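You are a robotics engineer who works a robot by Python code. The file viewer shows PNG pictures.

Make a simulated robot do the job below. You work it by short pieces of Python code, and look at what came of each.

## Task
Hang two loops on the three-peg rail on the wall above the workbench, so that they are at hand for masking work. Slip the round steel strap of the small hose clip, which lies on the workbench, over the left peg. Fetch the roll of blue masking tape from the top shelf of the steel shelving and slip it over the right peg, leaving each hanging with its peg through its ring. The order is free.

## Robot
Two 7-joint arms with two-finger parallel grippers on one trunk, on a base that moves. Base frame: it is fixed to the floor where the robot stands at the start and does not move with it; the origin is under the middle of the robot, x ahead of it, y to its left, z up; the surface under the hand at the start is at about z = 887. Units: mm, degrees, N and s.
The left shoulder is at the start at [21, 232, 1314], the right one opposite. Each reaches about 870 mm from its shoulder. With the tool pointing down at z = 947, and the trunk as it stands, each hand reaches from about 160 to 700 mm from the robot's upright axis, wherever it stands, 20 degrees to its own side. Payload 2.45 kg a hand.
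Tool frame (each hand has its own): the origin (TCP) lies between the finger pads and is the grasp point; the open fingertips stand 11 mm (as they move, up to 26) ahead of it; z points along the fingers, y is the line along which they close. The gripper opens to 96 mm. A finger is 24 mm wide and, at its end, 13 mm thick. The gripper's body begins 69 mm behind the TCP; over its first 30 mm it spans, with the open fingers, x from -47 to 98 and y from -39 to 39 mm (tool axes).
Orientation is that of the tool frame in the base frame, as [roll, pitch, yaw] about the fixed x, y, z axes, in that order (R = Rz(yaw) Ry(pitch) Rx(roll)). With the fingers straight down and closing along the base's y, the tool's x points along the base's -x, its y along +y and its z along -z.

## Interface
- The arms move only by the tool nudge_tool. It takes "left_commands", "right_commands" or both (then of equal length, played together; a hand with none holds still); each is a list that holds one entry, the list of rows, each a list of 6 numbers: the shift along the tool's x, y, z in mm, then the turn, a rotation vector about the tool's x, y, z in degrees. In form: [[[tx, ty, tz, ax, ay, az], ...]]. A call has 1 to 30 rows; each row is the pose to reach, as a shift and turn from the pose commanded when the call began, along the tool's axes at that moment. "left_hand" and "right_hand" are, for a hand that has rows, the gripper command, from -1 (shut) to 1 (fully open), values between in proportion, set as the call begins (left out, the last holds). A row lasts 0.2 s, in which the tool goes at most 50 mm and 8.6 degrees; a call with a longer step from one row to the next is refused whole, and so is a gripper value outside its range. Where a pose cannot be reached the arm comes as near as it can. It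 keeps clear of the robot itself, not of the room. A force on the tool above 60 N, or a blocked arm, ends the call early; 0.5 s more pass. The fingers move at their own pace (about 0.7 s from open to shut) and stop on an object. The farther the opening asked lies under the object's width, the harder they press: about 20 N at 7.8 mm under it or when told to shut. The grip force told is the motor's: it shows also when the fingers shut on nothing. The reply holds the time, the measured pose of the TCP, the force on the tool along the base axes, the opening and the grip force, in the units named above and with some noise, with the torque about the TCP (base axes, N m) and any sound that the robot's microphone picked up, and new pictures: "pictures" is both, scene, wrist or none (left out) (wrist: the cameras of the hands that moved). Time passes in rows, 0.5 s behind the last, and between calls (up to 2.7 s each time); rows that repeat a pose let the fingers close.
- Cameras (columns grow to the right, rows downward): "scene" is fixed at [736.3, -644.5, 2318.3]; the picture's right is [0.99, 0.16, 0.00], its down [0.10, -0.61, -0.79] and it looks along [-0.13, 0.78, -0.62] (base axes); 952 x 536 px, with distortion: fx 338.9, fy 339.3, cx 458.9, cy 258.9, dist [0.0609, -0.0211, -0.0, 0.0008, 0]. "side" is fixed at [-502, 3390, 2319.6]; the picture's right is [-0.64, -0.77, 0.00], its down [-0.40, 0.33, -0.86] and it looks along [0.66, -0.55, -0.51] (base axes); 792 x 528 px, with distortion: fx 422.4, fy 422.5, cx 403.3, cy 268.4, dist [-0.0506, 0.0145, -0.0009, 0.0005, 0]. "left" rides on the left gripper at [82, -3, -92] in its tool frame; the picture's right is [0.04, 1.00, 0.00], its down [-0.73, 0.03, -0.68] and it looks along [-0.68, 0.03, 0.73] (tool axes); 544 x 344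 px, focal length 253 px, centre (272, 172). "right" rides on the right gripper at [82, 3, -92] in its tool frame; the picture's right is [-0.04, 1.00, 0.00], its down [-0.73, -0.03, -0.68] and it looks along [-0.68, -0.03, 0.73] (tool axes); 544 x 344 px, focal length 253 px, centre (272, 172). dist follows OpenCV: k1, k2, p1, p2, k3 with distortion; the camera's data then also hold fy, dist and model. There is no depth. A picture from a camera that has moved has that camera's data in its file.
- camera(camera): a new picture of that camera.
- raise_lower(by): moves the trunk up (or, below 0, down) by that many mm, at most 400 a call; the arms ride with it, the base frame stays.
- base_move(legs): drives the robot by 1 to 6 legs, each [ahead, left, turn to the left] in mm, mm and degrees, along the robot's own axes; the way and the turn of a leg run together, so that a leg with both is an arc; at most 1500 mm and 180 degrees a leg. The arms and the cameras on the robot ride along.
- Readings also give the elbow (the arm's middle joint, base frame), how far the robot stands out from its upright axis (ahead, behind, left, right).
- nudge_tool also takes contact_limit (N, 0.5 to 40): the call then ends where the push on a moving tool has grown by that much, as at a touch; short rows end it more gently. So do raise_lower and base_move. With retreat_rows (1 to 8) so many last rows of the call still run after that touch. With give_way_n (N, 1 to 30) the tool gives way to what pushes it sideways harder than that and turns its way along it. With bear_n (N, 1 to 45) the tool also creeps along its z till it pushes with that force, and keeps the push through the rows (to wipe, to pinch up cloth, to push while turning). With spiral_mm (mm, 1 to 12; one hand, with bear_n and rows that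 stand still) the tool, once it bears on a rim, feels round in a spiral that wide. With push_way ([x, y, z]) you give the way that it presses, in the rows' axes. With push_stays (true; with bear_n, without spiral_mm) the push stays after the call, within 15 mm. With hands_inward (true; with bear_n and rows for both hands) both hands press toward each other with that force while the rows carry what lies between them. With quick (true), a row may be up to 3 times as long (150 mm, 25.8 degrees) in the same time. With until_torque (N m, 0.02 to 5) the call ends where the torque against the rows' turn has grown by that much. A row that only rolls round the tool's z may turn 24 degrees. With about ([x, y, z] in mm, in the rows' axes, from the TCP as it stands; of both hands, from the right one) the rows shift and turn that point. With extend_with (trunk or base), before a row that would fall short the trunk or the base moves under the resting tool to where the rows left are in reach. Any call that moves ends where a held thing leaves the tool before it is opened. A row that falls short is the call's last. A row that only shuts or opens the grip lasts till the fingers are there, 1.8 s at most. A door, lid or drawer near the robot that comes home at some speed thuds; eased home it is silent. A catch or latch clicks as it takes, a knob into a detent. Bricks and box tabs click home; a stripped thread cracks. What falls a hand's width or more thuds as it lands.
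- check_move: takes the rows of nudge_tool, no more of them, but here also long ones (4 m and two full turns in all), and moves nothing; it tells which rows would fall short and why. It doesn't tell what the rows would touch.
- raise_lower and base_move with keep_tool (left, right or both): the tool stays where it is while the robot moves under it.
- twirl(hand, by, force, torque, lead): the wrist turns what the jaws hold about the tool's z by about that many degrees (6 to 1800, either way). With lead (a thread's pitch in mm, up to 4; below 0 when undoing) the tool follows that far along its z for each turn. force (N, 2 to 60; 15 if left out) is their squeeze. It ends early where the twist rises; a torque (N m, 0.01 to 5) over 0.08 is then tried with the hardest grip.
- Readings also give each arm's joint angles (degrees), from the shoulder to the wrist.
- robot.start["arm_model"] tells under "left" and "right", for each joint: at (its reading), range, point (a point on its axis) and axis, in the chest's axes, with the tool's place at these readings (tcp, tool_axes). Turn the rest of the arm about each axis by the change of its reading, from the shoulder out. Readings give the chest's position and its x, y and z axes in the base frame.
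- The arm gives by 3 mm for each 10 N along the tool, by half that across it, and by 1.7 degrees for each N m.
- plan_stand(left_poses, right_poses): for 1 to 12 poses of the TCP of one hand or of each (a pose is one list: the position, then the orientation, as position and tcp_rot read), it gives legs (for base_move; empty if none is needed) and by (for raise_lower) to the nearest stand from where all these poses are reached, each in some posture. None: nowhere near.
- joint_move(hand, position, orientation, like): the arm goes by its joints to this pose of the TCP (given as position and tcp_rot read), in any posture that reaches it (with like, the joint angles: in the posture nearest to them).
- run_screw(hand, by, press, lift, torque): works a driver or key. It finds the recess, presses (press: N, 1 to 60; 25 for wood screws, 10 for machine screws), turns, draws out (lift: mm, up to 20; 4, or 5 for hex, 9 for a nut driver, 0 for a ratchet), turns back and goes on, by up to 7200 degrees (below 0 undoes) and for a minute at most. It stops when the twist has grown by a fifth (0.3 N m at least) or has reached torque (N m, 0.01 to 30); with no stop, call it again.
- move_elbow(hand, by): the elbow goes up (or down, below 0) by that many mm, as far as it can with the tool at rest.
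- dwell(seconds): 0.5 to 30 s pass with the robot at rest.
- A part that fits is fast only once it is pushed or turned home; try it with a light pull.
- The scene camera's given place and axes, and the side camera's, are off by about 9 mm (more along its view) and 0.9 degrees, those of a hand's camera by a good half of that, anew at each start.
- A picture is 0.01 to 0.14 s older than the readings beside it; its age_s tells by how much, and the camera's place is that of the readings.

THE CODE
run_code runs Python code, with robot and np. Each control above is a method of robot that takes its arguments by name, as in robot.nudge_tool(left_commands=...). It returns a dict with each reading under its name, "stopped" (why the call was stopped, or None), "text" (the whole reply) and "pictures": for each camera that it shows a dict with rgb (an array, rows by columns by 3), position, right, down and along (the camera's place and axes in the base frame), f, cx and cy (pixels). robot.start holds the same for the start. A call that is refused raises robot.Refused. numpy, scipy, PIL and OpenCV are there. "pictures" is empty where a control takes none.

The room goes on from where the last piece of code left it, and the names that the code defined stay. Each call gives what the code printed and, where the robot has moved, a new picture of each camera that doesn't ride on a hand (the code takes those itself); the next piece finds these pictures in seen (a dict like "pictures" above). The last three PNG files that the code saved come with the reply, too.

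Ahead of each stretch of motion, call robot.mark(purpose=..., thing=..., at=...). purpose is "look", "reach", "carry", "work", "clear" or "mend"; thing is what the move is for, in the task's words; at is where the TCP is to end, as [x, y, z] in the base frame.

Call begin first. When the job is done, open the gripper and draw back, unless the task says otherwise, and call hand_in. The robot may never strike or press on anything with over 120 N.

Request:
begin()

```text
The code runs in /workdir/runs/start0.
t: 0.0
left_position: [345.3, 165.7, 1589.0]
left_tcp_rot: [-180.0, 0.1, -179.9]
left_contact_force: [-0.1, -0.9, -0.6]
left_wrist_torque: [0.04, 0.01, -0.04]
left_gripper_width: 96.0
left_grasp_force: 0.1
left_joint angles: [168.1, 17.5, -133.2, 67.1, -23.1, 115.2, -144.6]
left_elbow: [110.0, 313.5, 1635.7]
right_position: [353.4, -148.9, 1580.6]
right_tcp_rot: [180.0, 0.1, 180.0]
right_contact_force: [-1.0, 0.4, 0.6]
right_wrist_torque: [-0.02, 0.03, 0.01]
right_gripper_width: 96.2
right_grasp_force: 0.0
right_joint angles: [163.9, 18.5, -125.7, 67.4, -26.7, 115.2, -139.4]
right_elbow: [131.0, -318.5, 1628.2]
trunk travel left (down, up): [-480.0, 86.0]
robot x, y, heading: [-1.3, -3.0, 0.1]
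stands out: [407.0, 288.0, 396.0, 400.0]
chest position: [4.6, 0.4, 1312.5]
chest axes: [[1.0, 0.0, -0.0059], [0.0, 1.0, 0.0], [0.0059, 0.0, 1.0]]
at 0 s; pictures: scene, side
```

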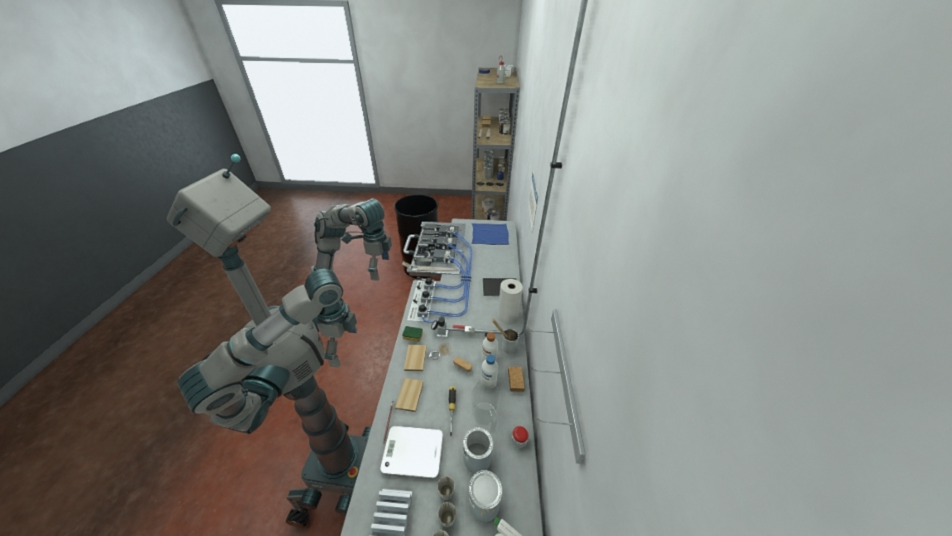

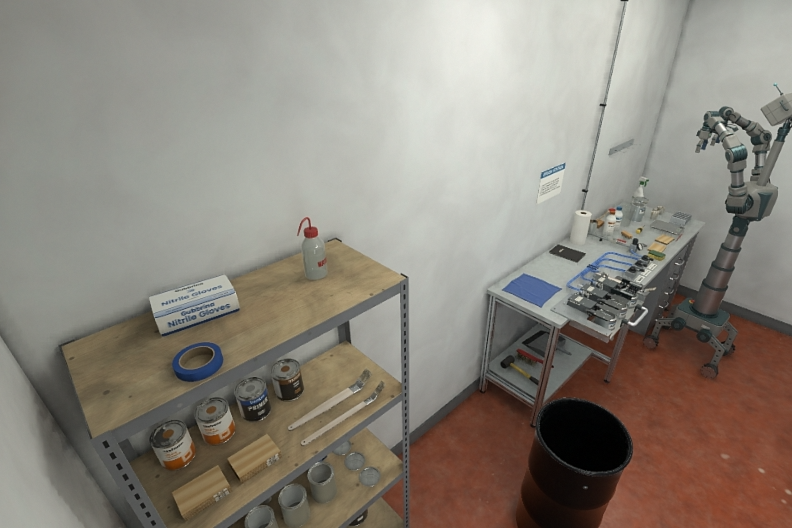

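```python
import cv2, json
from PIL import Image
print(robot.start.keys())
for k,v in robot.start.items():
    if k not in('pictures','text'): print(k,v)
pics={}
for c in ['scene','side','left','right']:
    r=robot.camera(camera=c)
    p=r['pictures'][c]; pics[c]=p
    print(c,{k:v for k,v in p.items() if k!='rgb'})
def save(a,n,s=1,box=None):
    if isinstance(a,dict): a=a['rgb']
    a=np.asarray(a).astype(np.uint8)
    if box: a=a[box[1]:box[3],box[0]:box[2]]
    Image.fromarray(cv2.resize(a,None,fx=s,fy=s,interpolation=cv2.INTER_CUBIC)).save(n)
save(pics['left'],'l.png',2);save(pics['right'],'r.png',2)
save(pics['scene'],'s.png',4,(360,270,620,500))
```

```text
dict_keys(['stopped', 'text', 't', 'left_position', 'left_tcp_rot', 'left_contact_force', 'left_wrist_torque', 'left_gripper_width', 'left_grasp_force', 'left_joint angles', 'left_elbow', 'right_position', 'right_tcp_rot', 'right_contact_force', 'right_wrist_torque', 'right_gripper_width', 'right_grasp_force', 'right_joint angles', 'right_elbow', 'trunk travel left (down, up)', 'robot x, y, heading', 'stands out', 'chest position', 'chest axes', 'pictures', 'arm_model'])
stopped None
t 0.0
left_position [345.3, 165.7, 1589.0]
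left_tcp_rot [-180.0, 0.1, -179.9]
left_contact_force [-0.1, -0.9, -0.6]
left_wrist_torque [0.04, 0.01, -0.04]
left_gripper_width 96.0
left_grasp_force 0.1
left_joint angles [168.1, 17.5, -133.2, 67.1, -23.1, 115.2, -144.6]
left_elbow [110.0, 313.5, 1635.7]
right_position [353.4, -148.9, 1580.6]
right_tcp_rot [180.0, 0.1, 180.0]
right_contact_force [-1.0, 0.4, 0.6]
right_wrist_torque [-0.02, 0.03, 0.01]
right_gripper_width 96.2
right_grasp_force 0.0
right_joint angles [163.9, 18.5, -125.7, 67.4, -26.7, 115.2, -139.4]
right_elbow [131.0, -318.5, 1628.2]
trunk travel left (down, up) [-480.0, 86.0]
robot x, y, heading [-1.3, -3.0, 0.1]
stands out [407.0, 288.0, 396.0, 400.0]
chest position [4.6, 0.4, 1312.5]
chest axes [[1.0, 0.0, -0.0059], [0.0, 1.0, 0.0], [0.0059, 0.0, 1.0]]
arm_model {'left': {'at': [168.07, 17.46, -133.2, 67.14, -23.1, 115.17, -144.59], 'range': [[-66.0, 170.0], [-23.0, 147.0], [-147.0, 147.0], [2.0, 144.0], [-164.0, 164.0], [-115.0, 115.0], [-172.0, 172.0]], 'point': [[16.7, 161.4, 1.3], [16.7, 232.4, 1.3], [36.8, 263.2, 97.4], [105.3, 314.2, 324.0], [176.8, 277.7, 393.0], [334.9, 164.7, 485.9], [335.4, 164.7, 430.9]], 'axis': [[0.0, -1.0, 0.0], [-0.9789, 0.0, 0.2042], [-0.1948, -0.3001, -0.9338], [0.6717, 0.653, -0.3499], [-0.7343, 0.5242, -0.4313], [0.5793, 0.8151, 0.0045], [-0.0079, 0.0002, 1.0]], 'slides': [False, False, False, False, False, False, False], 'tcp': [336.6, 164.7, 279.3], 'tool_axes': [[-1.0, -0.0001, -0.0079], [-0.0001, 1.0, -0.0002], [0.0079, -0.0002, -1.0]]}, 'right': {'at': [163.88, 18.5, -125.73, 67.38, -26.7, 115.17, -139.38], 'range': [[-66.0, 170.0], [-23.0, 147.0], [-147.0, 147.0], [2.0, 144.0], [-164.0, 164.0], [-115.0, 115.0], [-172.0, 172.0]], 'point': [[16.7, -161.4, 1.2], [16.7, -232.4, 1.2], [43.6, -265.1, 95.1], [125.5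, -317.9, 316.8], [194.8, -276.1, 385.1], [342.2, -149.4, 477.9], [342.6, -149.3, 422.9]], 'axis': [[0.0, -1.0, 0.0], [0.9614, 0.0, -0.2752], [0.261, -0.3173, 0.9117], [-0.7294, 0.5538, 0.4015], [0.6841, 0.5886, 0.4309], [-0.6506, 0.7594, -0.0045], [0.0076, 0.0006, -1.0]], 'slides': [False, False, False, False, False, False, False], 'tcp': [343.7, -149.2, 271.3], 'tool_axes': [[-1.0, 0.0005, -0.0076], [0.0005, 1.0, 0.0007], [0.0076, 0.0006, -1.0]]}}
scene {'position': array([ 736.3, -644.5, 2318.3]), 'right': array([0.9871, 0.1604, 0.    ]), 'down': array([ 0.0989, -0.6085, -0.7874]), 'along': array([-0.1263,  0.7772, -0.6165]), 'f': 338.9, 'cx': 458.9, 'cy': 258.9, 'fy': 339.3, 'dist': array([ 0.0609, -0.0211, -0.    ,  0.0008,  0.    ]), 'model': 'radial', 'age_s': 0.093}
side {'position': array([-502. , 3390. , 2319.6]), 'right': array([-0.6361, -0.7716,  0.    ]), 'down': array([-0.3961,  0.3265, -0.8582]), 'along': array([ 0.6622, -0.5459, -0.5134]), 'f': 422.4, 'cx': 403.3, 'cy': 268.4, 'fy': 422.5, 'dist': array([-0.0506,  0.0145, -0.0009,  0.0005,  0.    ]), 'model': 'radial', 'age_s': 0.101}
left {'position': array([ 265.4,  161.5, 1679.6]), 'right': array([-0.0407,  0.9992,  0.0019]), 'down': array([0.7354, 0.0287, 0.677 ]), 'along': array([ 0.6764,  0.029 , -0.736 ]), 'f': 252.9, 'cx': 272.0, 'cy': 172.0, 'age_s': 0.098}
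right {'position': array([ 270.8, -145.1, 1671.9]), 'right': array([ 4.010e-02,  9.992e-01, -6.000e-04]), 'down': array([ 0.7336, -0.0291,  0.6789]), 'along': array([ 0.6784, -0.0277, -0.7342]), 'f': 252.9, 'cx': 272.0, 'cy': 172.0, 'age_s': 0.106}
at 0 s; pictures: l.png, r.png, s.png
```

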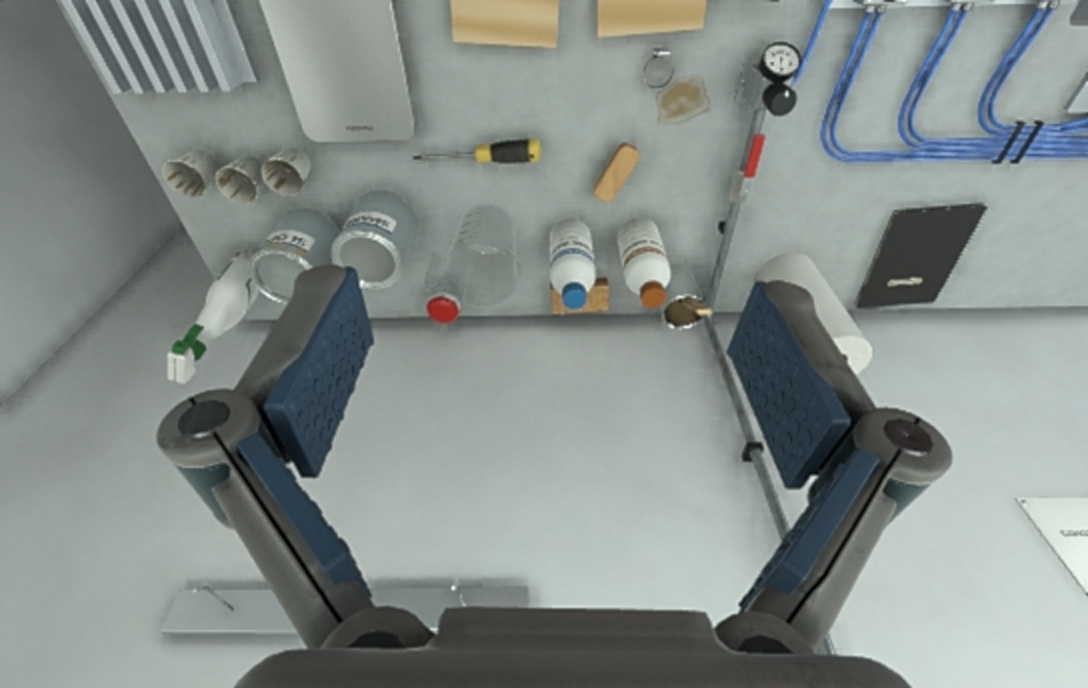

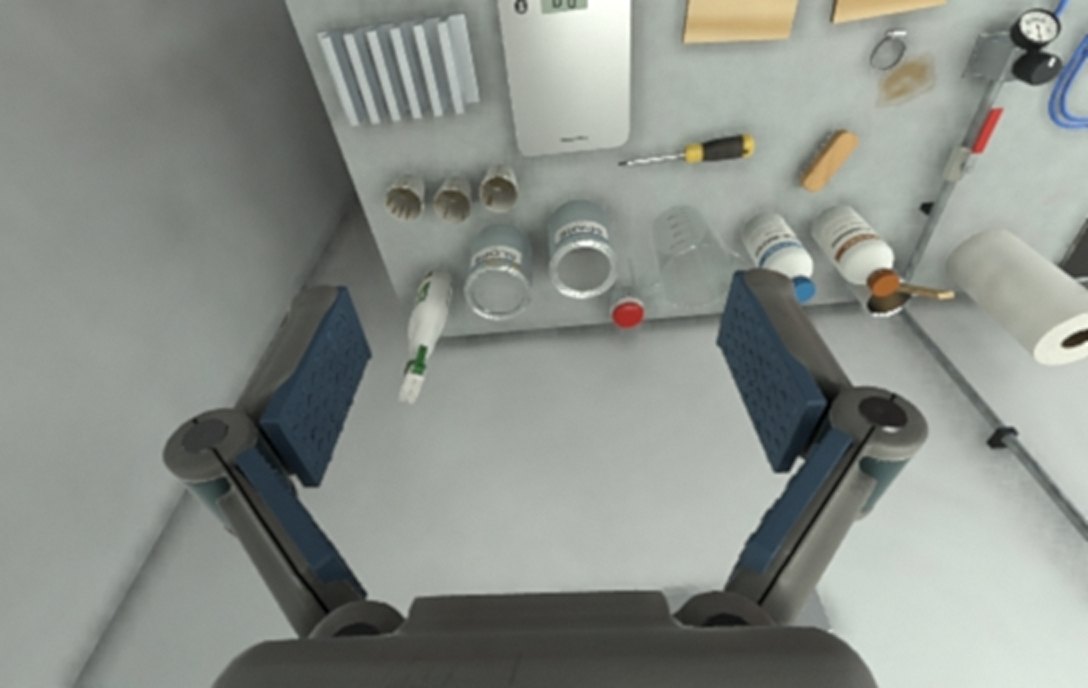

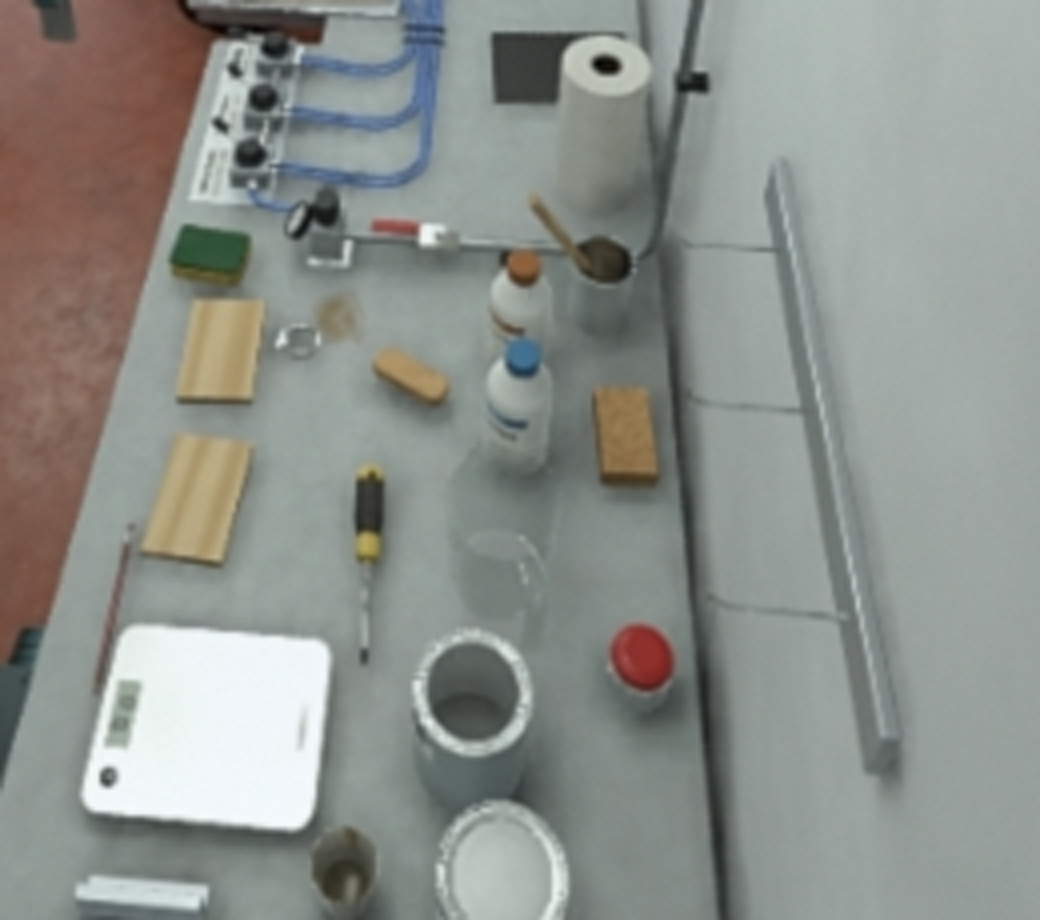

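```python
from scipy.spatial.transform import Rotation as Rot
np.set_printoptions(precision=1,suppress=True)
def Kd(p):
    return np.array([[p['f'],0,p['cx']],[0,p.get('fy',p['f']),p['cy']],[0,0,1.]]), np.array(p.get('dist',np.zeros(5)),float)
def Rc(p): return np.array([p['right'],p['down'],p['along']],float)
def ray(p,u,v):
    K,d=Kd(p)
    x=cv2.undistortPoints(np.array([[[u,v]]],float),K,d)[0,0]
    w=Rc(p).T@np.array([x[0],x[1],1.]); return np.array(p['position'],float), w/np.linalg.norm(w)
def onplane(p,u,v,val,ax=2):
    o,w=ray(p,u,v); return o+w*(val-o[ax])/w[ax]
def proj(p,X):
    K,d=Kd(p); X=np.atleast_2d(np.array(X,float))
    Xc=(X-p['position'])@Rc(p).T
    return cv2.projectPoints(Xc,np.zeros(3),np.zeros(3),K,d)[0][:,0].squeeze()
def tri(*obs):
    A=np.zeros((3,3));b=np.zeros(3);rs=[]
    for p,u,v in obs:
        o,w=ray(p,u,v);M=np.eye(3)-np.outer(w,w);A+=M;b+=M@o;rs.append((o,M))
    X=np.linalg.solve(A,b)
    return X,np.array([np.linalg.norm(M@(X-o)) for o,M in rs])
def avg(c,n=8):
    ps=[robot.camera(camera=c)['pictures'][c] for i in range(n)]
    p=dict(ps[-1]); p['rgb']=np.mean([q['rgb'].astype(float) for q in ps],0)
    for k in ['position','right','down','along']: p[k]=np.mean([q[k] for q in ps],0)
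    return p
def zoom(p,n,box,s,marks=None,gain=None):
    a=np.asarray(p['rgb'],float)[box[1]:box[3],box[0]:box[2]]
    if gain: 
        lo,hi=np.percentile(a,[0.2,99.8]); a=(a-lo)/(hi-lo)*255
    a=np.clip(cv2.resize(a,None,fx=s,fy=s,interpolation=cv2.INTER_CUBIC),0,255).astype(np.uint8).copy()
    st=10 if s>=5 else (20 if s>=3 else 50)
    for u in range((box[0]//st+1)*st,box[2],st):
        x=int((u-box[0]+.5)*s); cv2.line(a,(x,0),(x,8),(255,255,0),1); cv2.putText(a,str(u),(x-12,20),0,.38,(255,255,0),1)
    for v in range((box[1]//st+1)*st,box[3],st):
        y=int((v-box[1]+.5)*s); cv2.line(a,(0,y),(8,y),(255,255,0),1); cv2.putText(a,str(v),(10,y+4),0,.38,(255,255,0),1)
    if marks is not None:
        for u,v in np.atleast_2d(marks):
            cv2.circle(a,(int(round((u-box[0]+.5)*s)),int(round((v-box[1]+.5)*s))),2,(255,0,0),-1)
    Image.fromarray(a).save(n)
P0={c:avg(c,8) for c in ['scene','side','left','right']}
print(robot.camera(camera='left')['t'])
zoom(P0['scene'],'a.png',(510,300,600,470),6,gain=1)
zoom(P0['left'],'b.png',(70,275,280,330),6,gain=1)
zoom(P0['left'],'c.png',(290,0,370,70),12)
```

```text
Traceback (most recent call last):
  File "code2", line 43, in <module>
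    print(robot.camera(camera='left')['t'])
          ~~~~~~~~~~~~~~~~~~~~~~~~~~~^^^^^
KeyError: 't'
at 0 s; pictures: none, as the robot has not moved
```

```python
print(robot.camera(camera='left')['text'])
zoom(P0['scene'],'a.png',(510,300,600,470),6,gain=1)
zoom(P0['left'],'b.png',(70,275,280,330),6,gain=1)
zoom(P0['left'],'c.png',(290,0,370,70),12)
```

```text
taken
at 0 s; pictures: a.png, b.png, c.png
```

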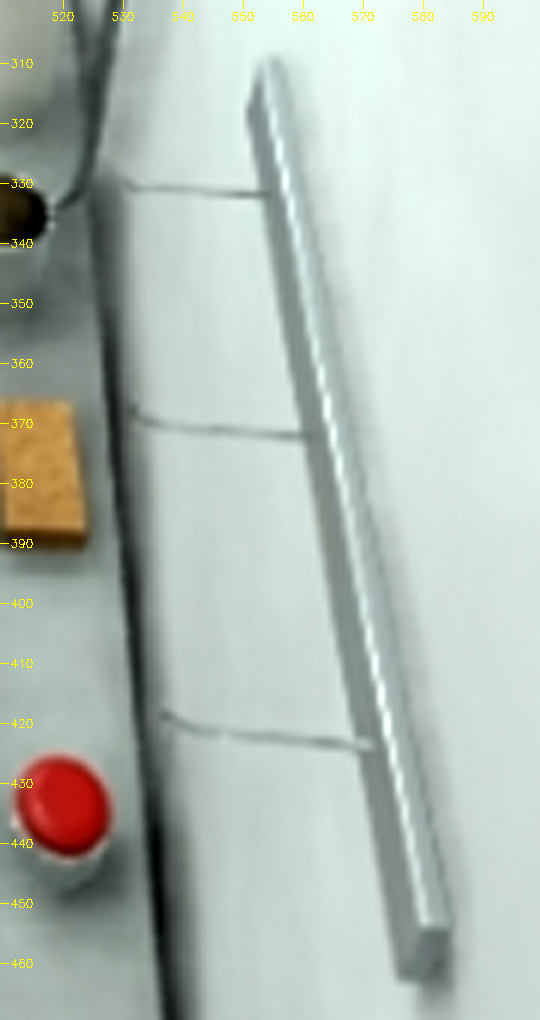

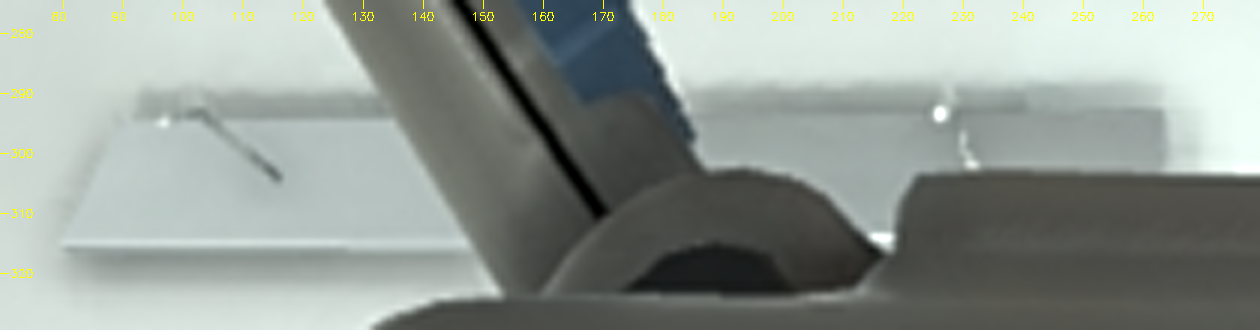

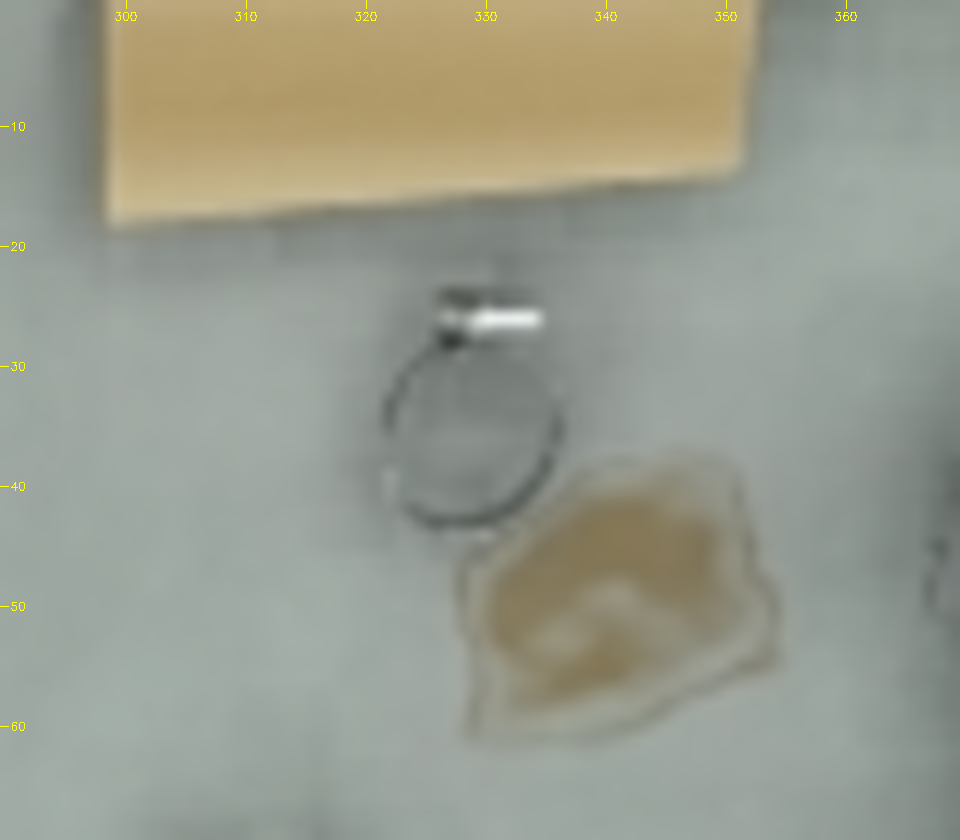

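```python
S,D,L,R_=P0['scene'],P0['side'],P0['left'],P0['right']
print('clip',tri((L,329,35.5),(R_,444,26),(S,434.5,355)),onplane(L,329,35.5,893),onplane(R_,444,26,893),onplane(S,434.7,355,893))
print('clip ext',onplane(L,321.7,35.5,893),onplane(L,336.2,35.5,893),onplane(L,328,43.2,893),onplane(L,330,28,893),onplane(L,326,26,893),onplane(L,334.5,26,893))
print('Rpeg base',tri((L,116,304.5),(S,571.5,423.5)))
print('Rpeg tip',tri((L,96.7,294.7),(S,536.5,418.5)))
print('Lpeg base',tri((L,231.5,303),(S,554.5,332)))
print('Lpeg tip',tri((L,226.2,293.3),(S,529,328.5)))
print('rail corners',tri((L,80,315.5),(S,579,454)),tri((L,91,294.5),(S,576,463)),tri((L,263.5,293),(S,551,318)))
print('red cap',tri((L,221.5,154.5),(R_,314,157)),tri((L,221.5,154.5),(R_,314,157),(S,520,434)))
print('blue cap',tri((L,287,148),(R_,401.5,144.5)),tri((L,287,148),(R_,401.5,144.5),(S,490,358)))
print('or cap',tri((L,326.5,147),(R_,442,142)),tri((L,326.5,147),(R_,442,142),(S,490.5,335.5)))
print('tape',tri((D,197,358),(S,484,70)))
zoom(S,'a.png',(460,45,530,120),12)
zoom(D,'b.png',(40,200,430,460),3)
zoom(D,'c.png',(470,100,792,440),3)
```

```text
clip (array([456.1, 322. , 924.4]), array([ 6.2, 20.6, 17.5])) [458.5 332.1 893. ] [465.9 317.2 893. ] [449.6 365.8 893. ]
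clip ext [459.3 311.4 893. ] [457.7 352.4 893. ] [478.6 333.1 893. ] [439.6 331.2 893. ] [435.2 319.2 893. ] [434.3 342.6 893. ]
Rpeg base (array([ 941. , -183. , 1449.9]), array([11.7, 11.7]))
Rpeg tip (array([ 854.1, -188.6, 1459.5]), array([9.9, 9.9]))
Lpeg base (array([ 918.3,  100.1, 1453.8]), array([13.9, 13.9]))
Lpeg tip (array([ 837.5,   94.7, 1462.6]), array([13., 13.]))
rail corners (array([ 946.3, -260.6, 1471.7]), array([9.4, 9.4])) (array([ 948.5, -260.3, 1423. ]), array([10.3, 10.3])) (array([ 915.1,  177.5, 1431.8]), array([15.3, 15.3]))
red cap (array([892.6,  -8.3, 912.8]), array([5.3, 5.3])) (array([861.5,   0.4, 958.6]), array([10. , 16.5, 18.5]))
blue cap (array([ 744.2,  229. , 1049.7]), array([2.5, 2.5])) (array([ 721.9,  226.6, 1087.3]), array([ 7.5, 16.8, 20.4]))
or cap (array([ 744.3,  354.4, 1040.7]), array([4.2, 4.2])) (array([ 715.7,  342.6, 1087.2]), array([ 9. , 19.3, 22.7]))
tape (array([ 349.5, 3302.8, 1661.2]), array([6.4, 6.4]))
at 0 s; pictures: a.png, b.png, c.png
```

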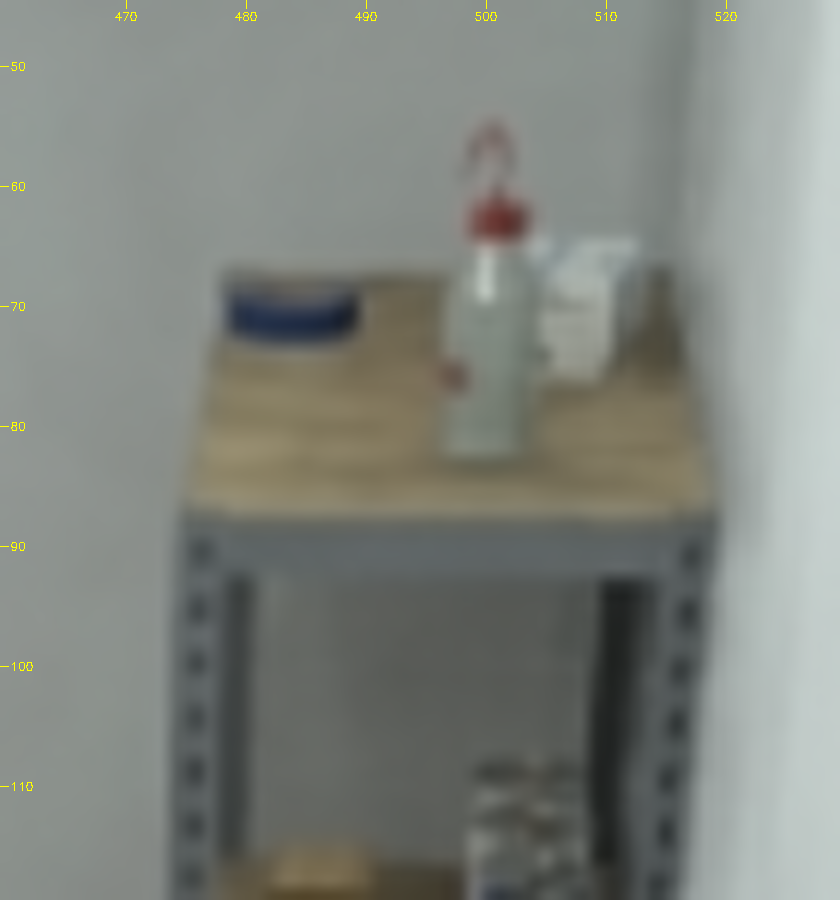

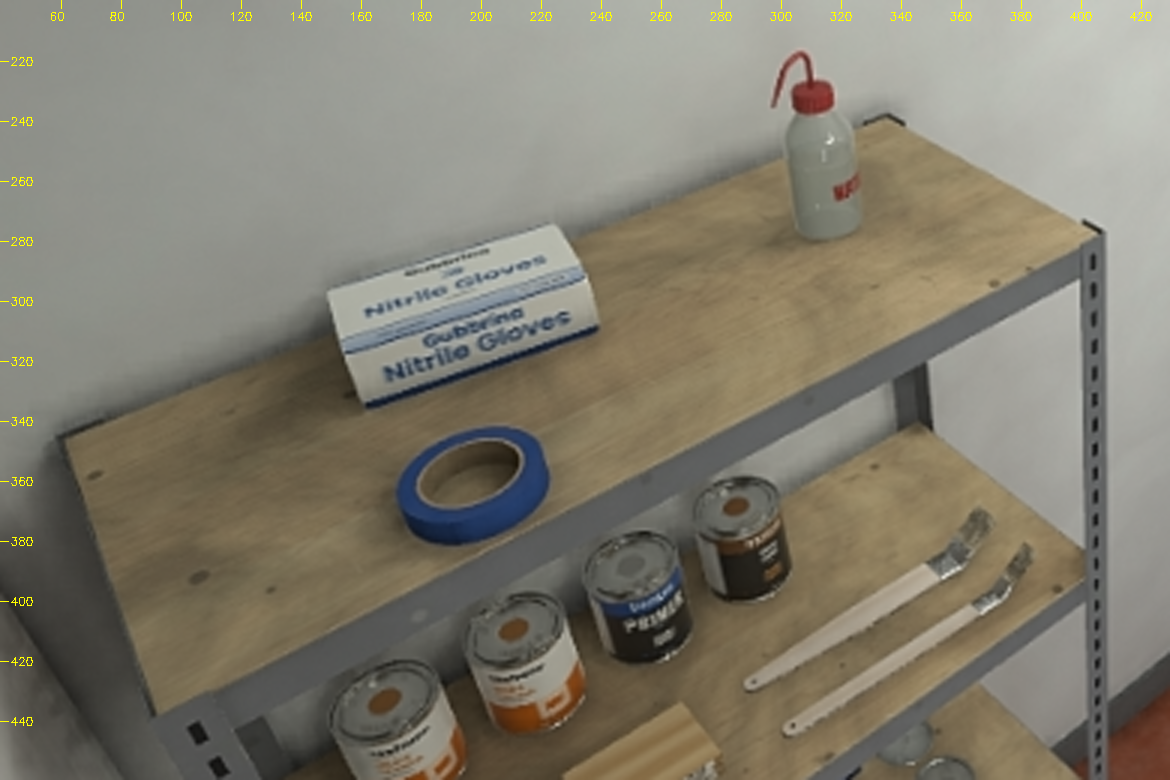

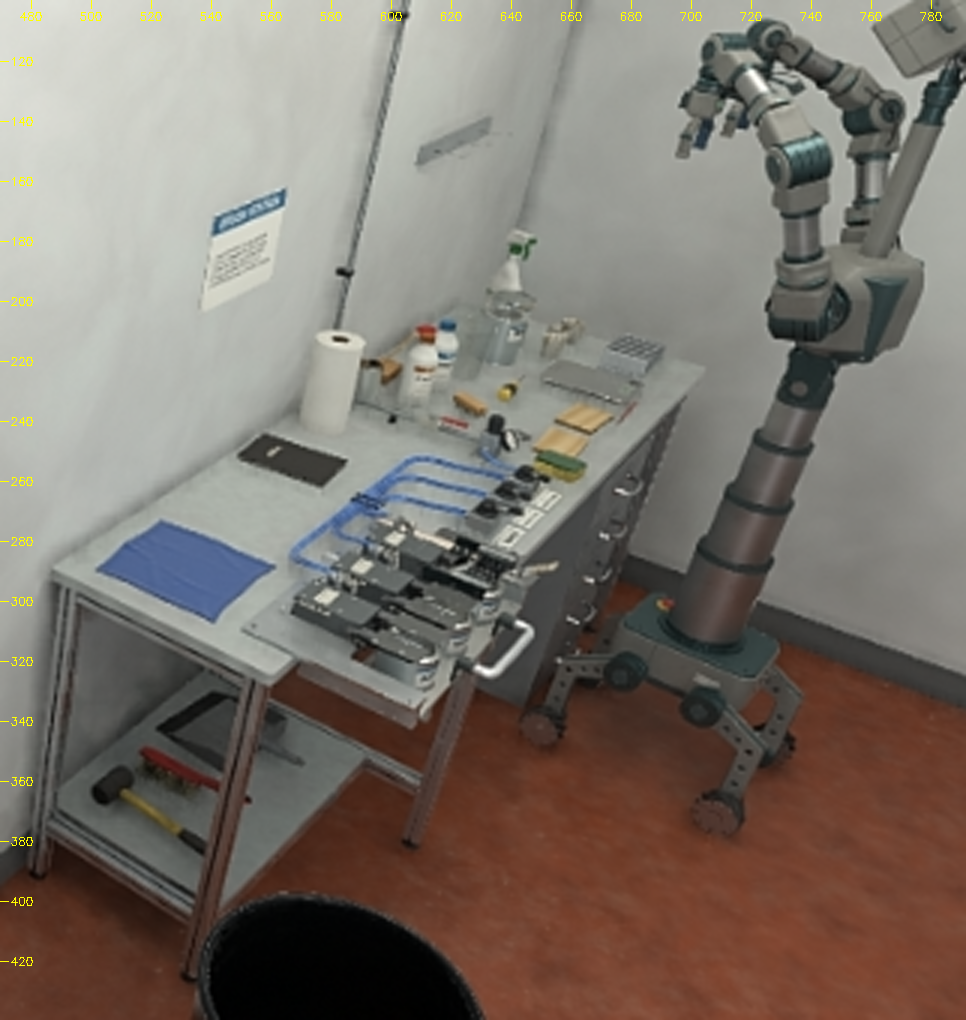

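```python
zoom(S,'a.png',(360,300,560,536),5)
zoom(L,'b.png',(0,0,280,200),5)
zoom(L,'c.png',(264,0,544,200),5)
```

```text
at 0 s; pictures: a.png, b.png, c.png
```

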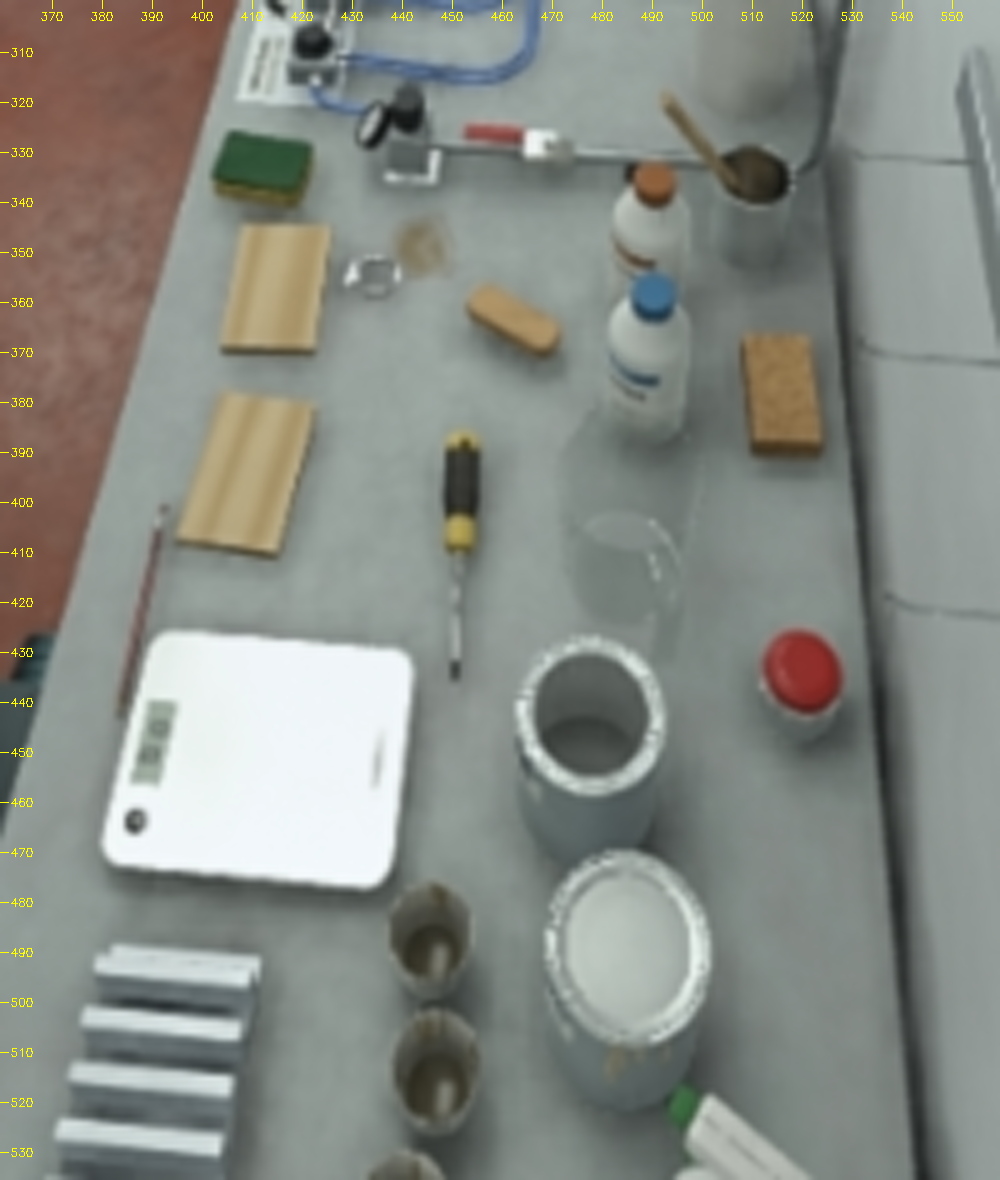

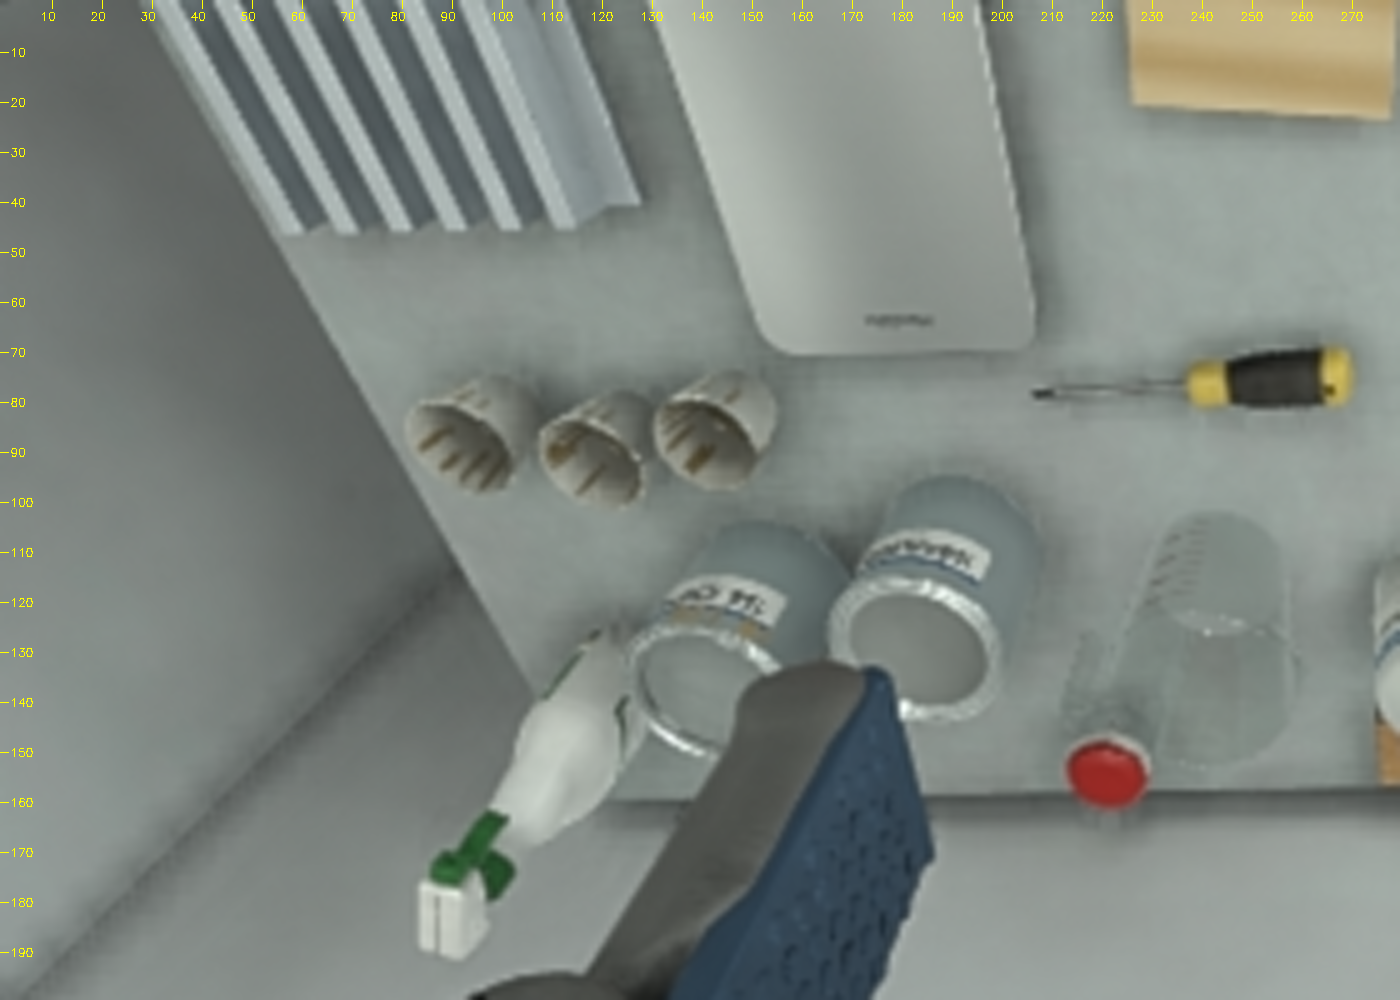

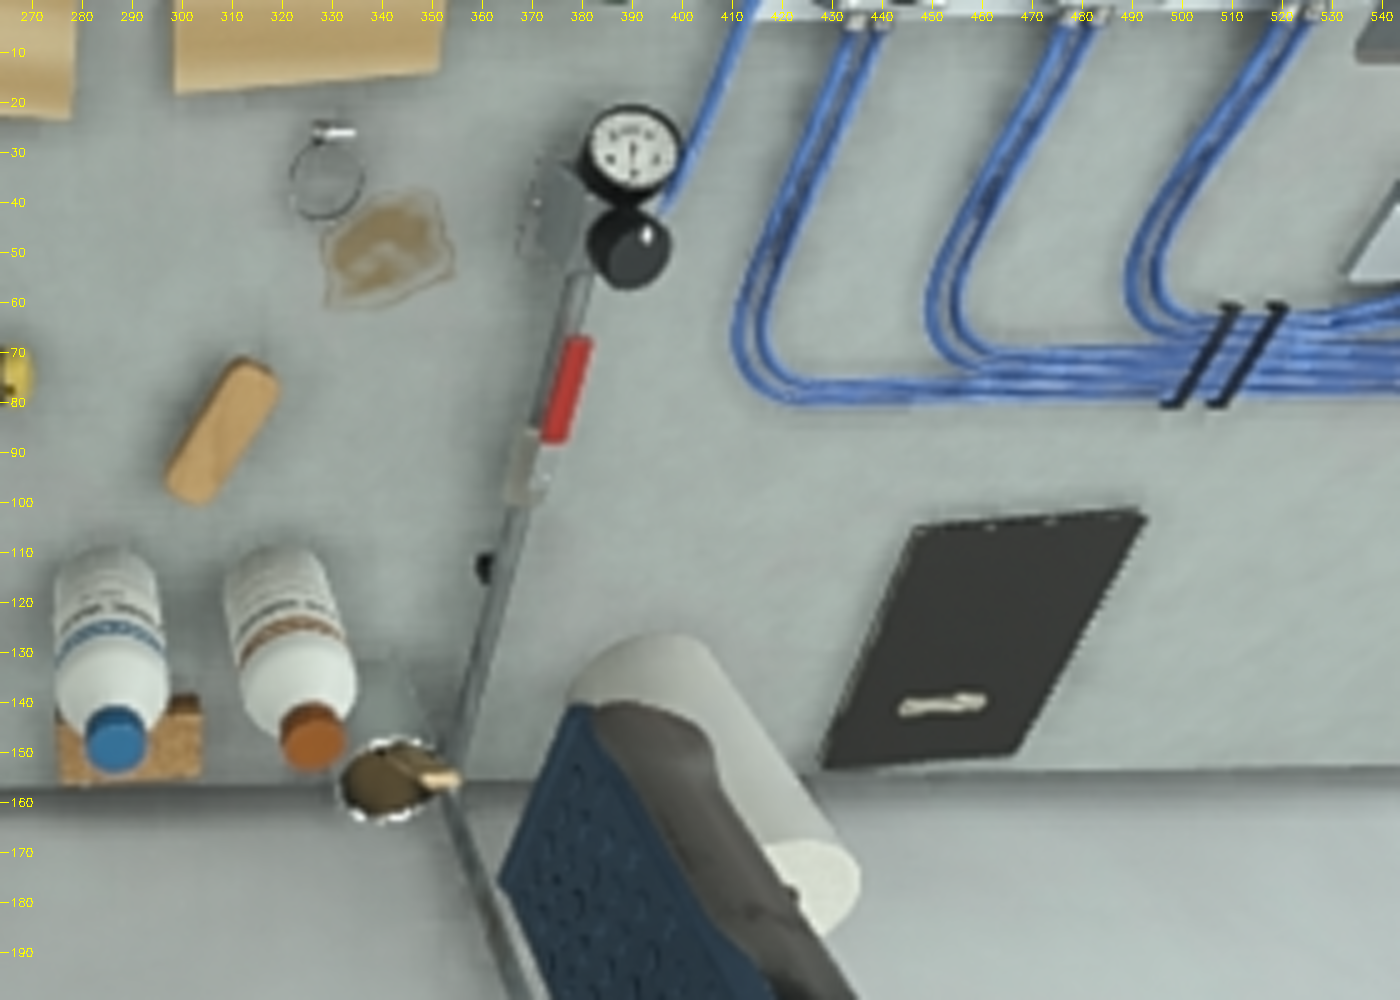

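```python
zoom(S,'a.png',(380,150,580,350),6)
zoom(R_,'b.png',(244,0,544,200),5)
zoom(D,'c.png',(480,120,720,350),6)
```

```text
at 0 s; pictures: a.png, b.png, c.png
```

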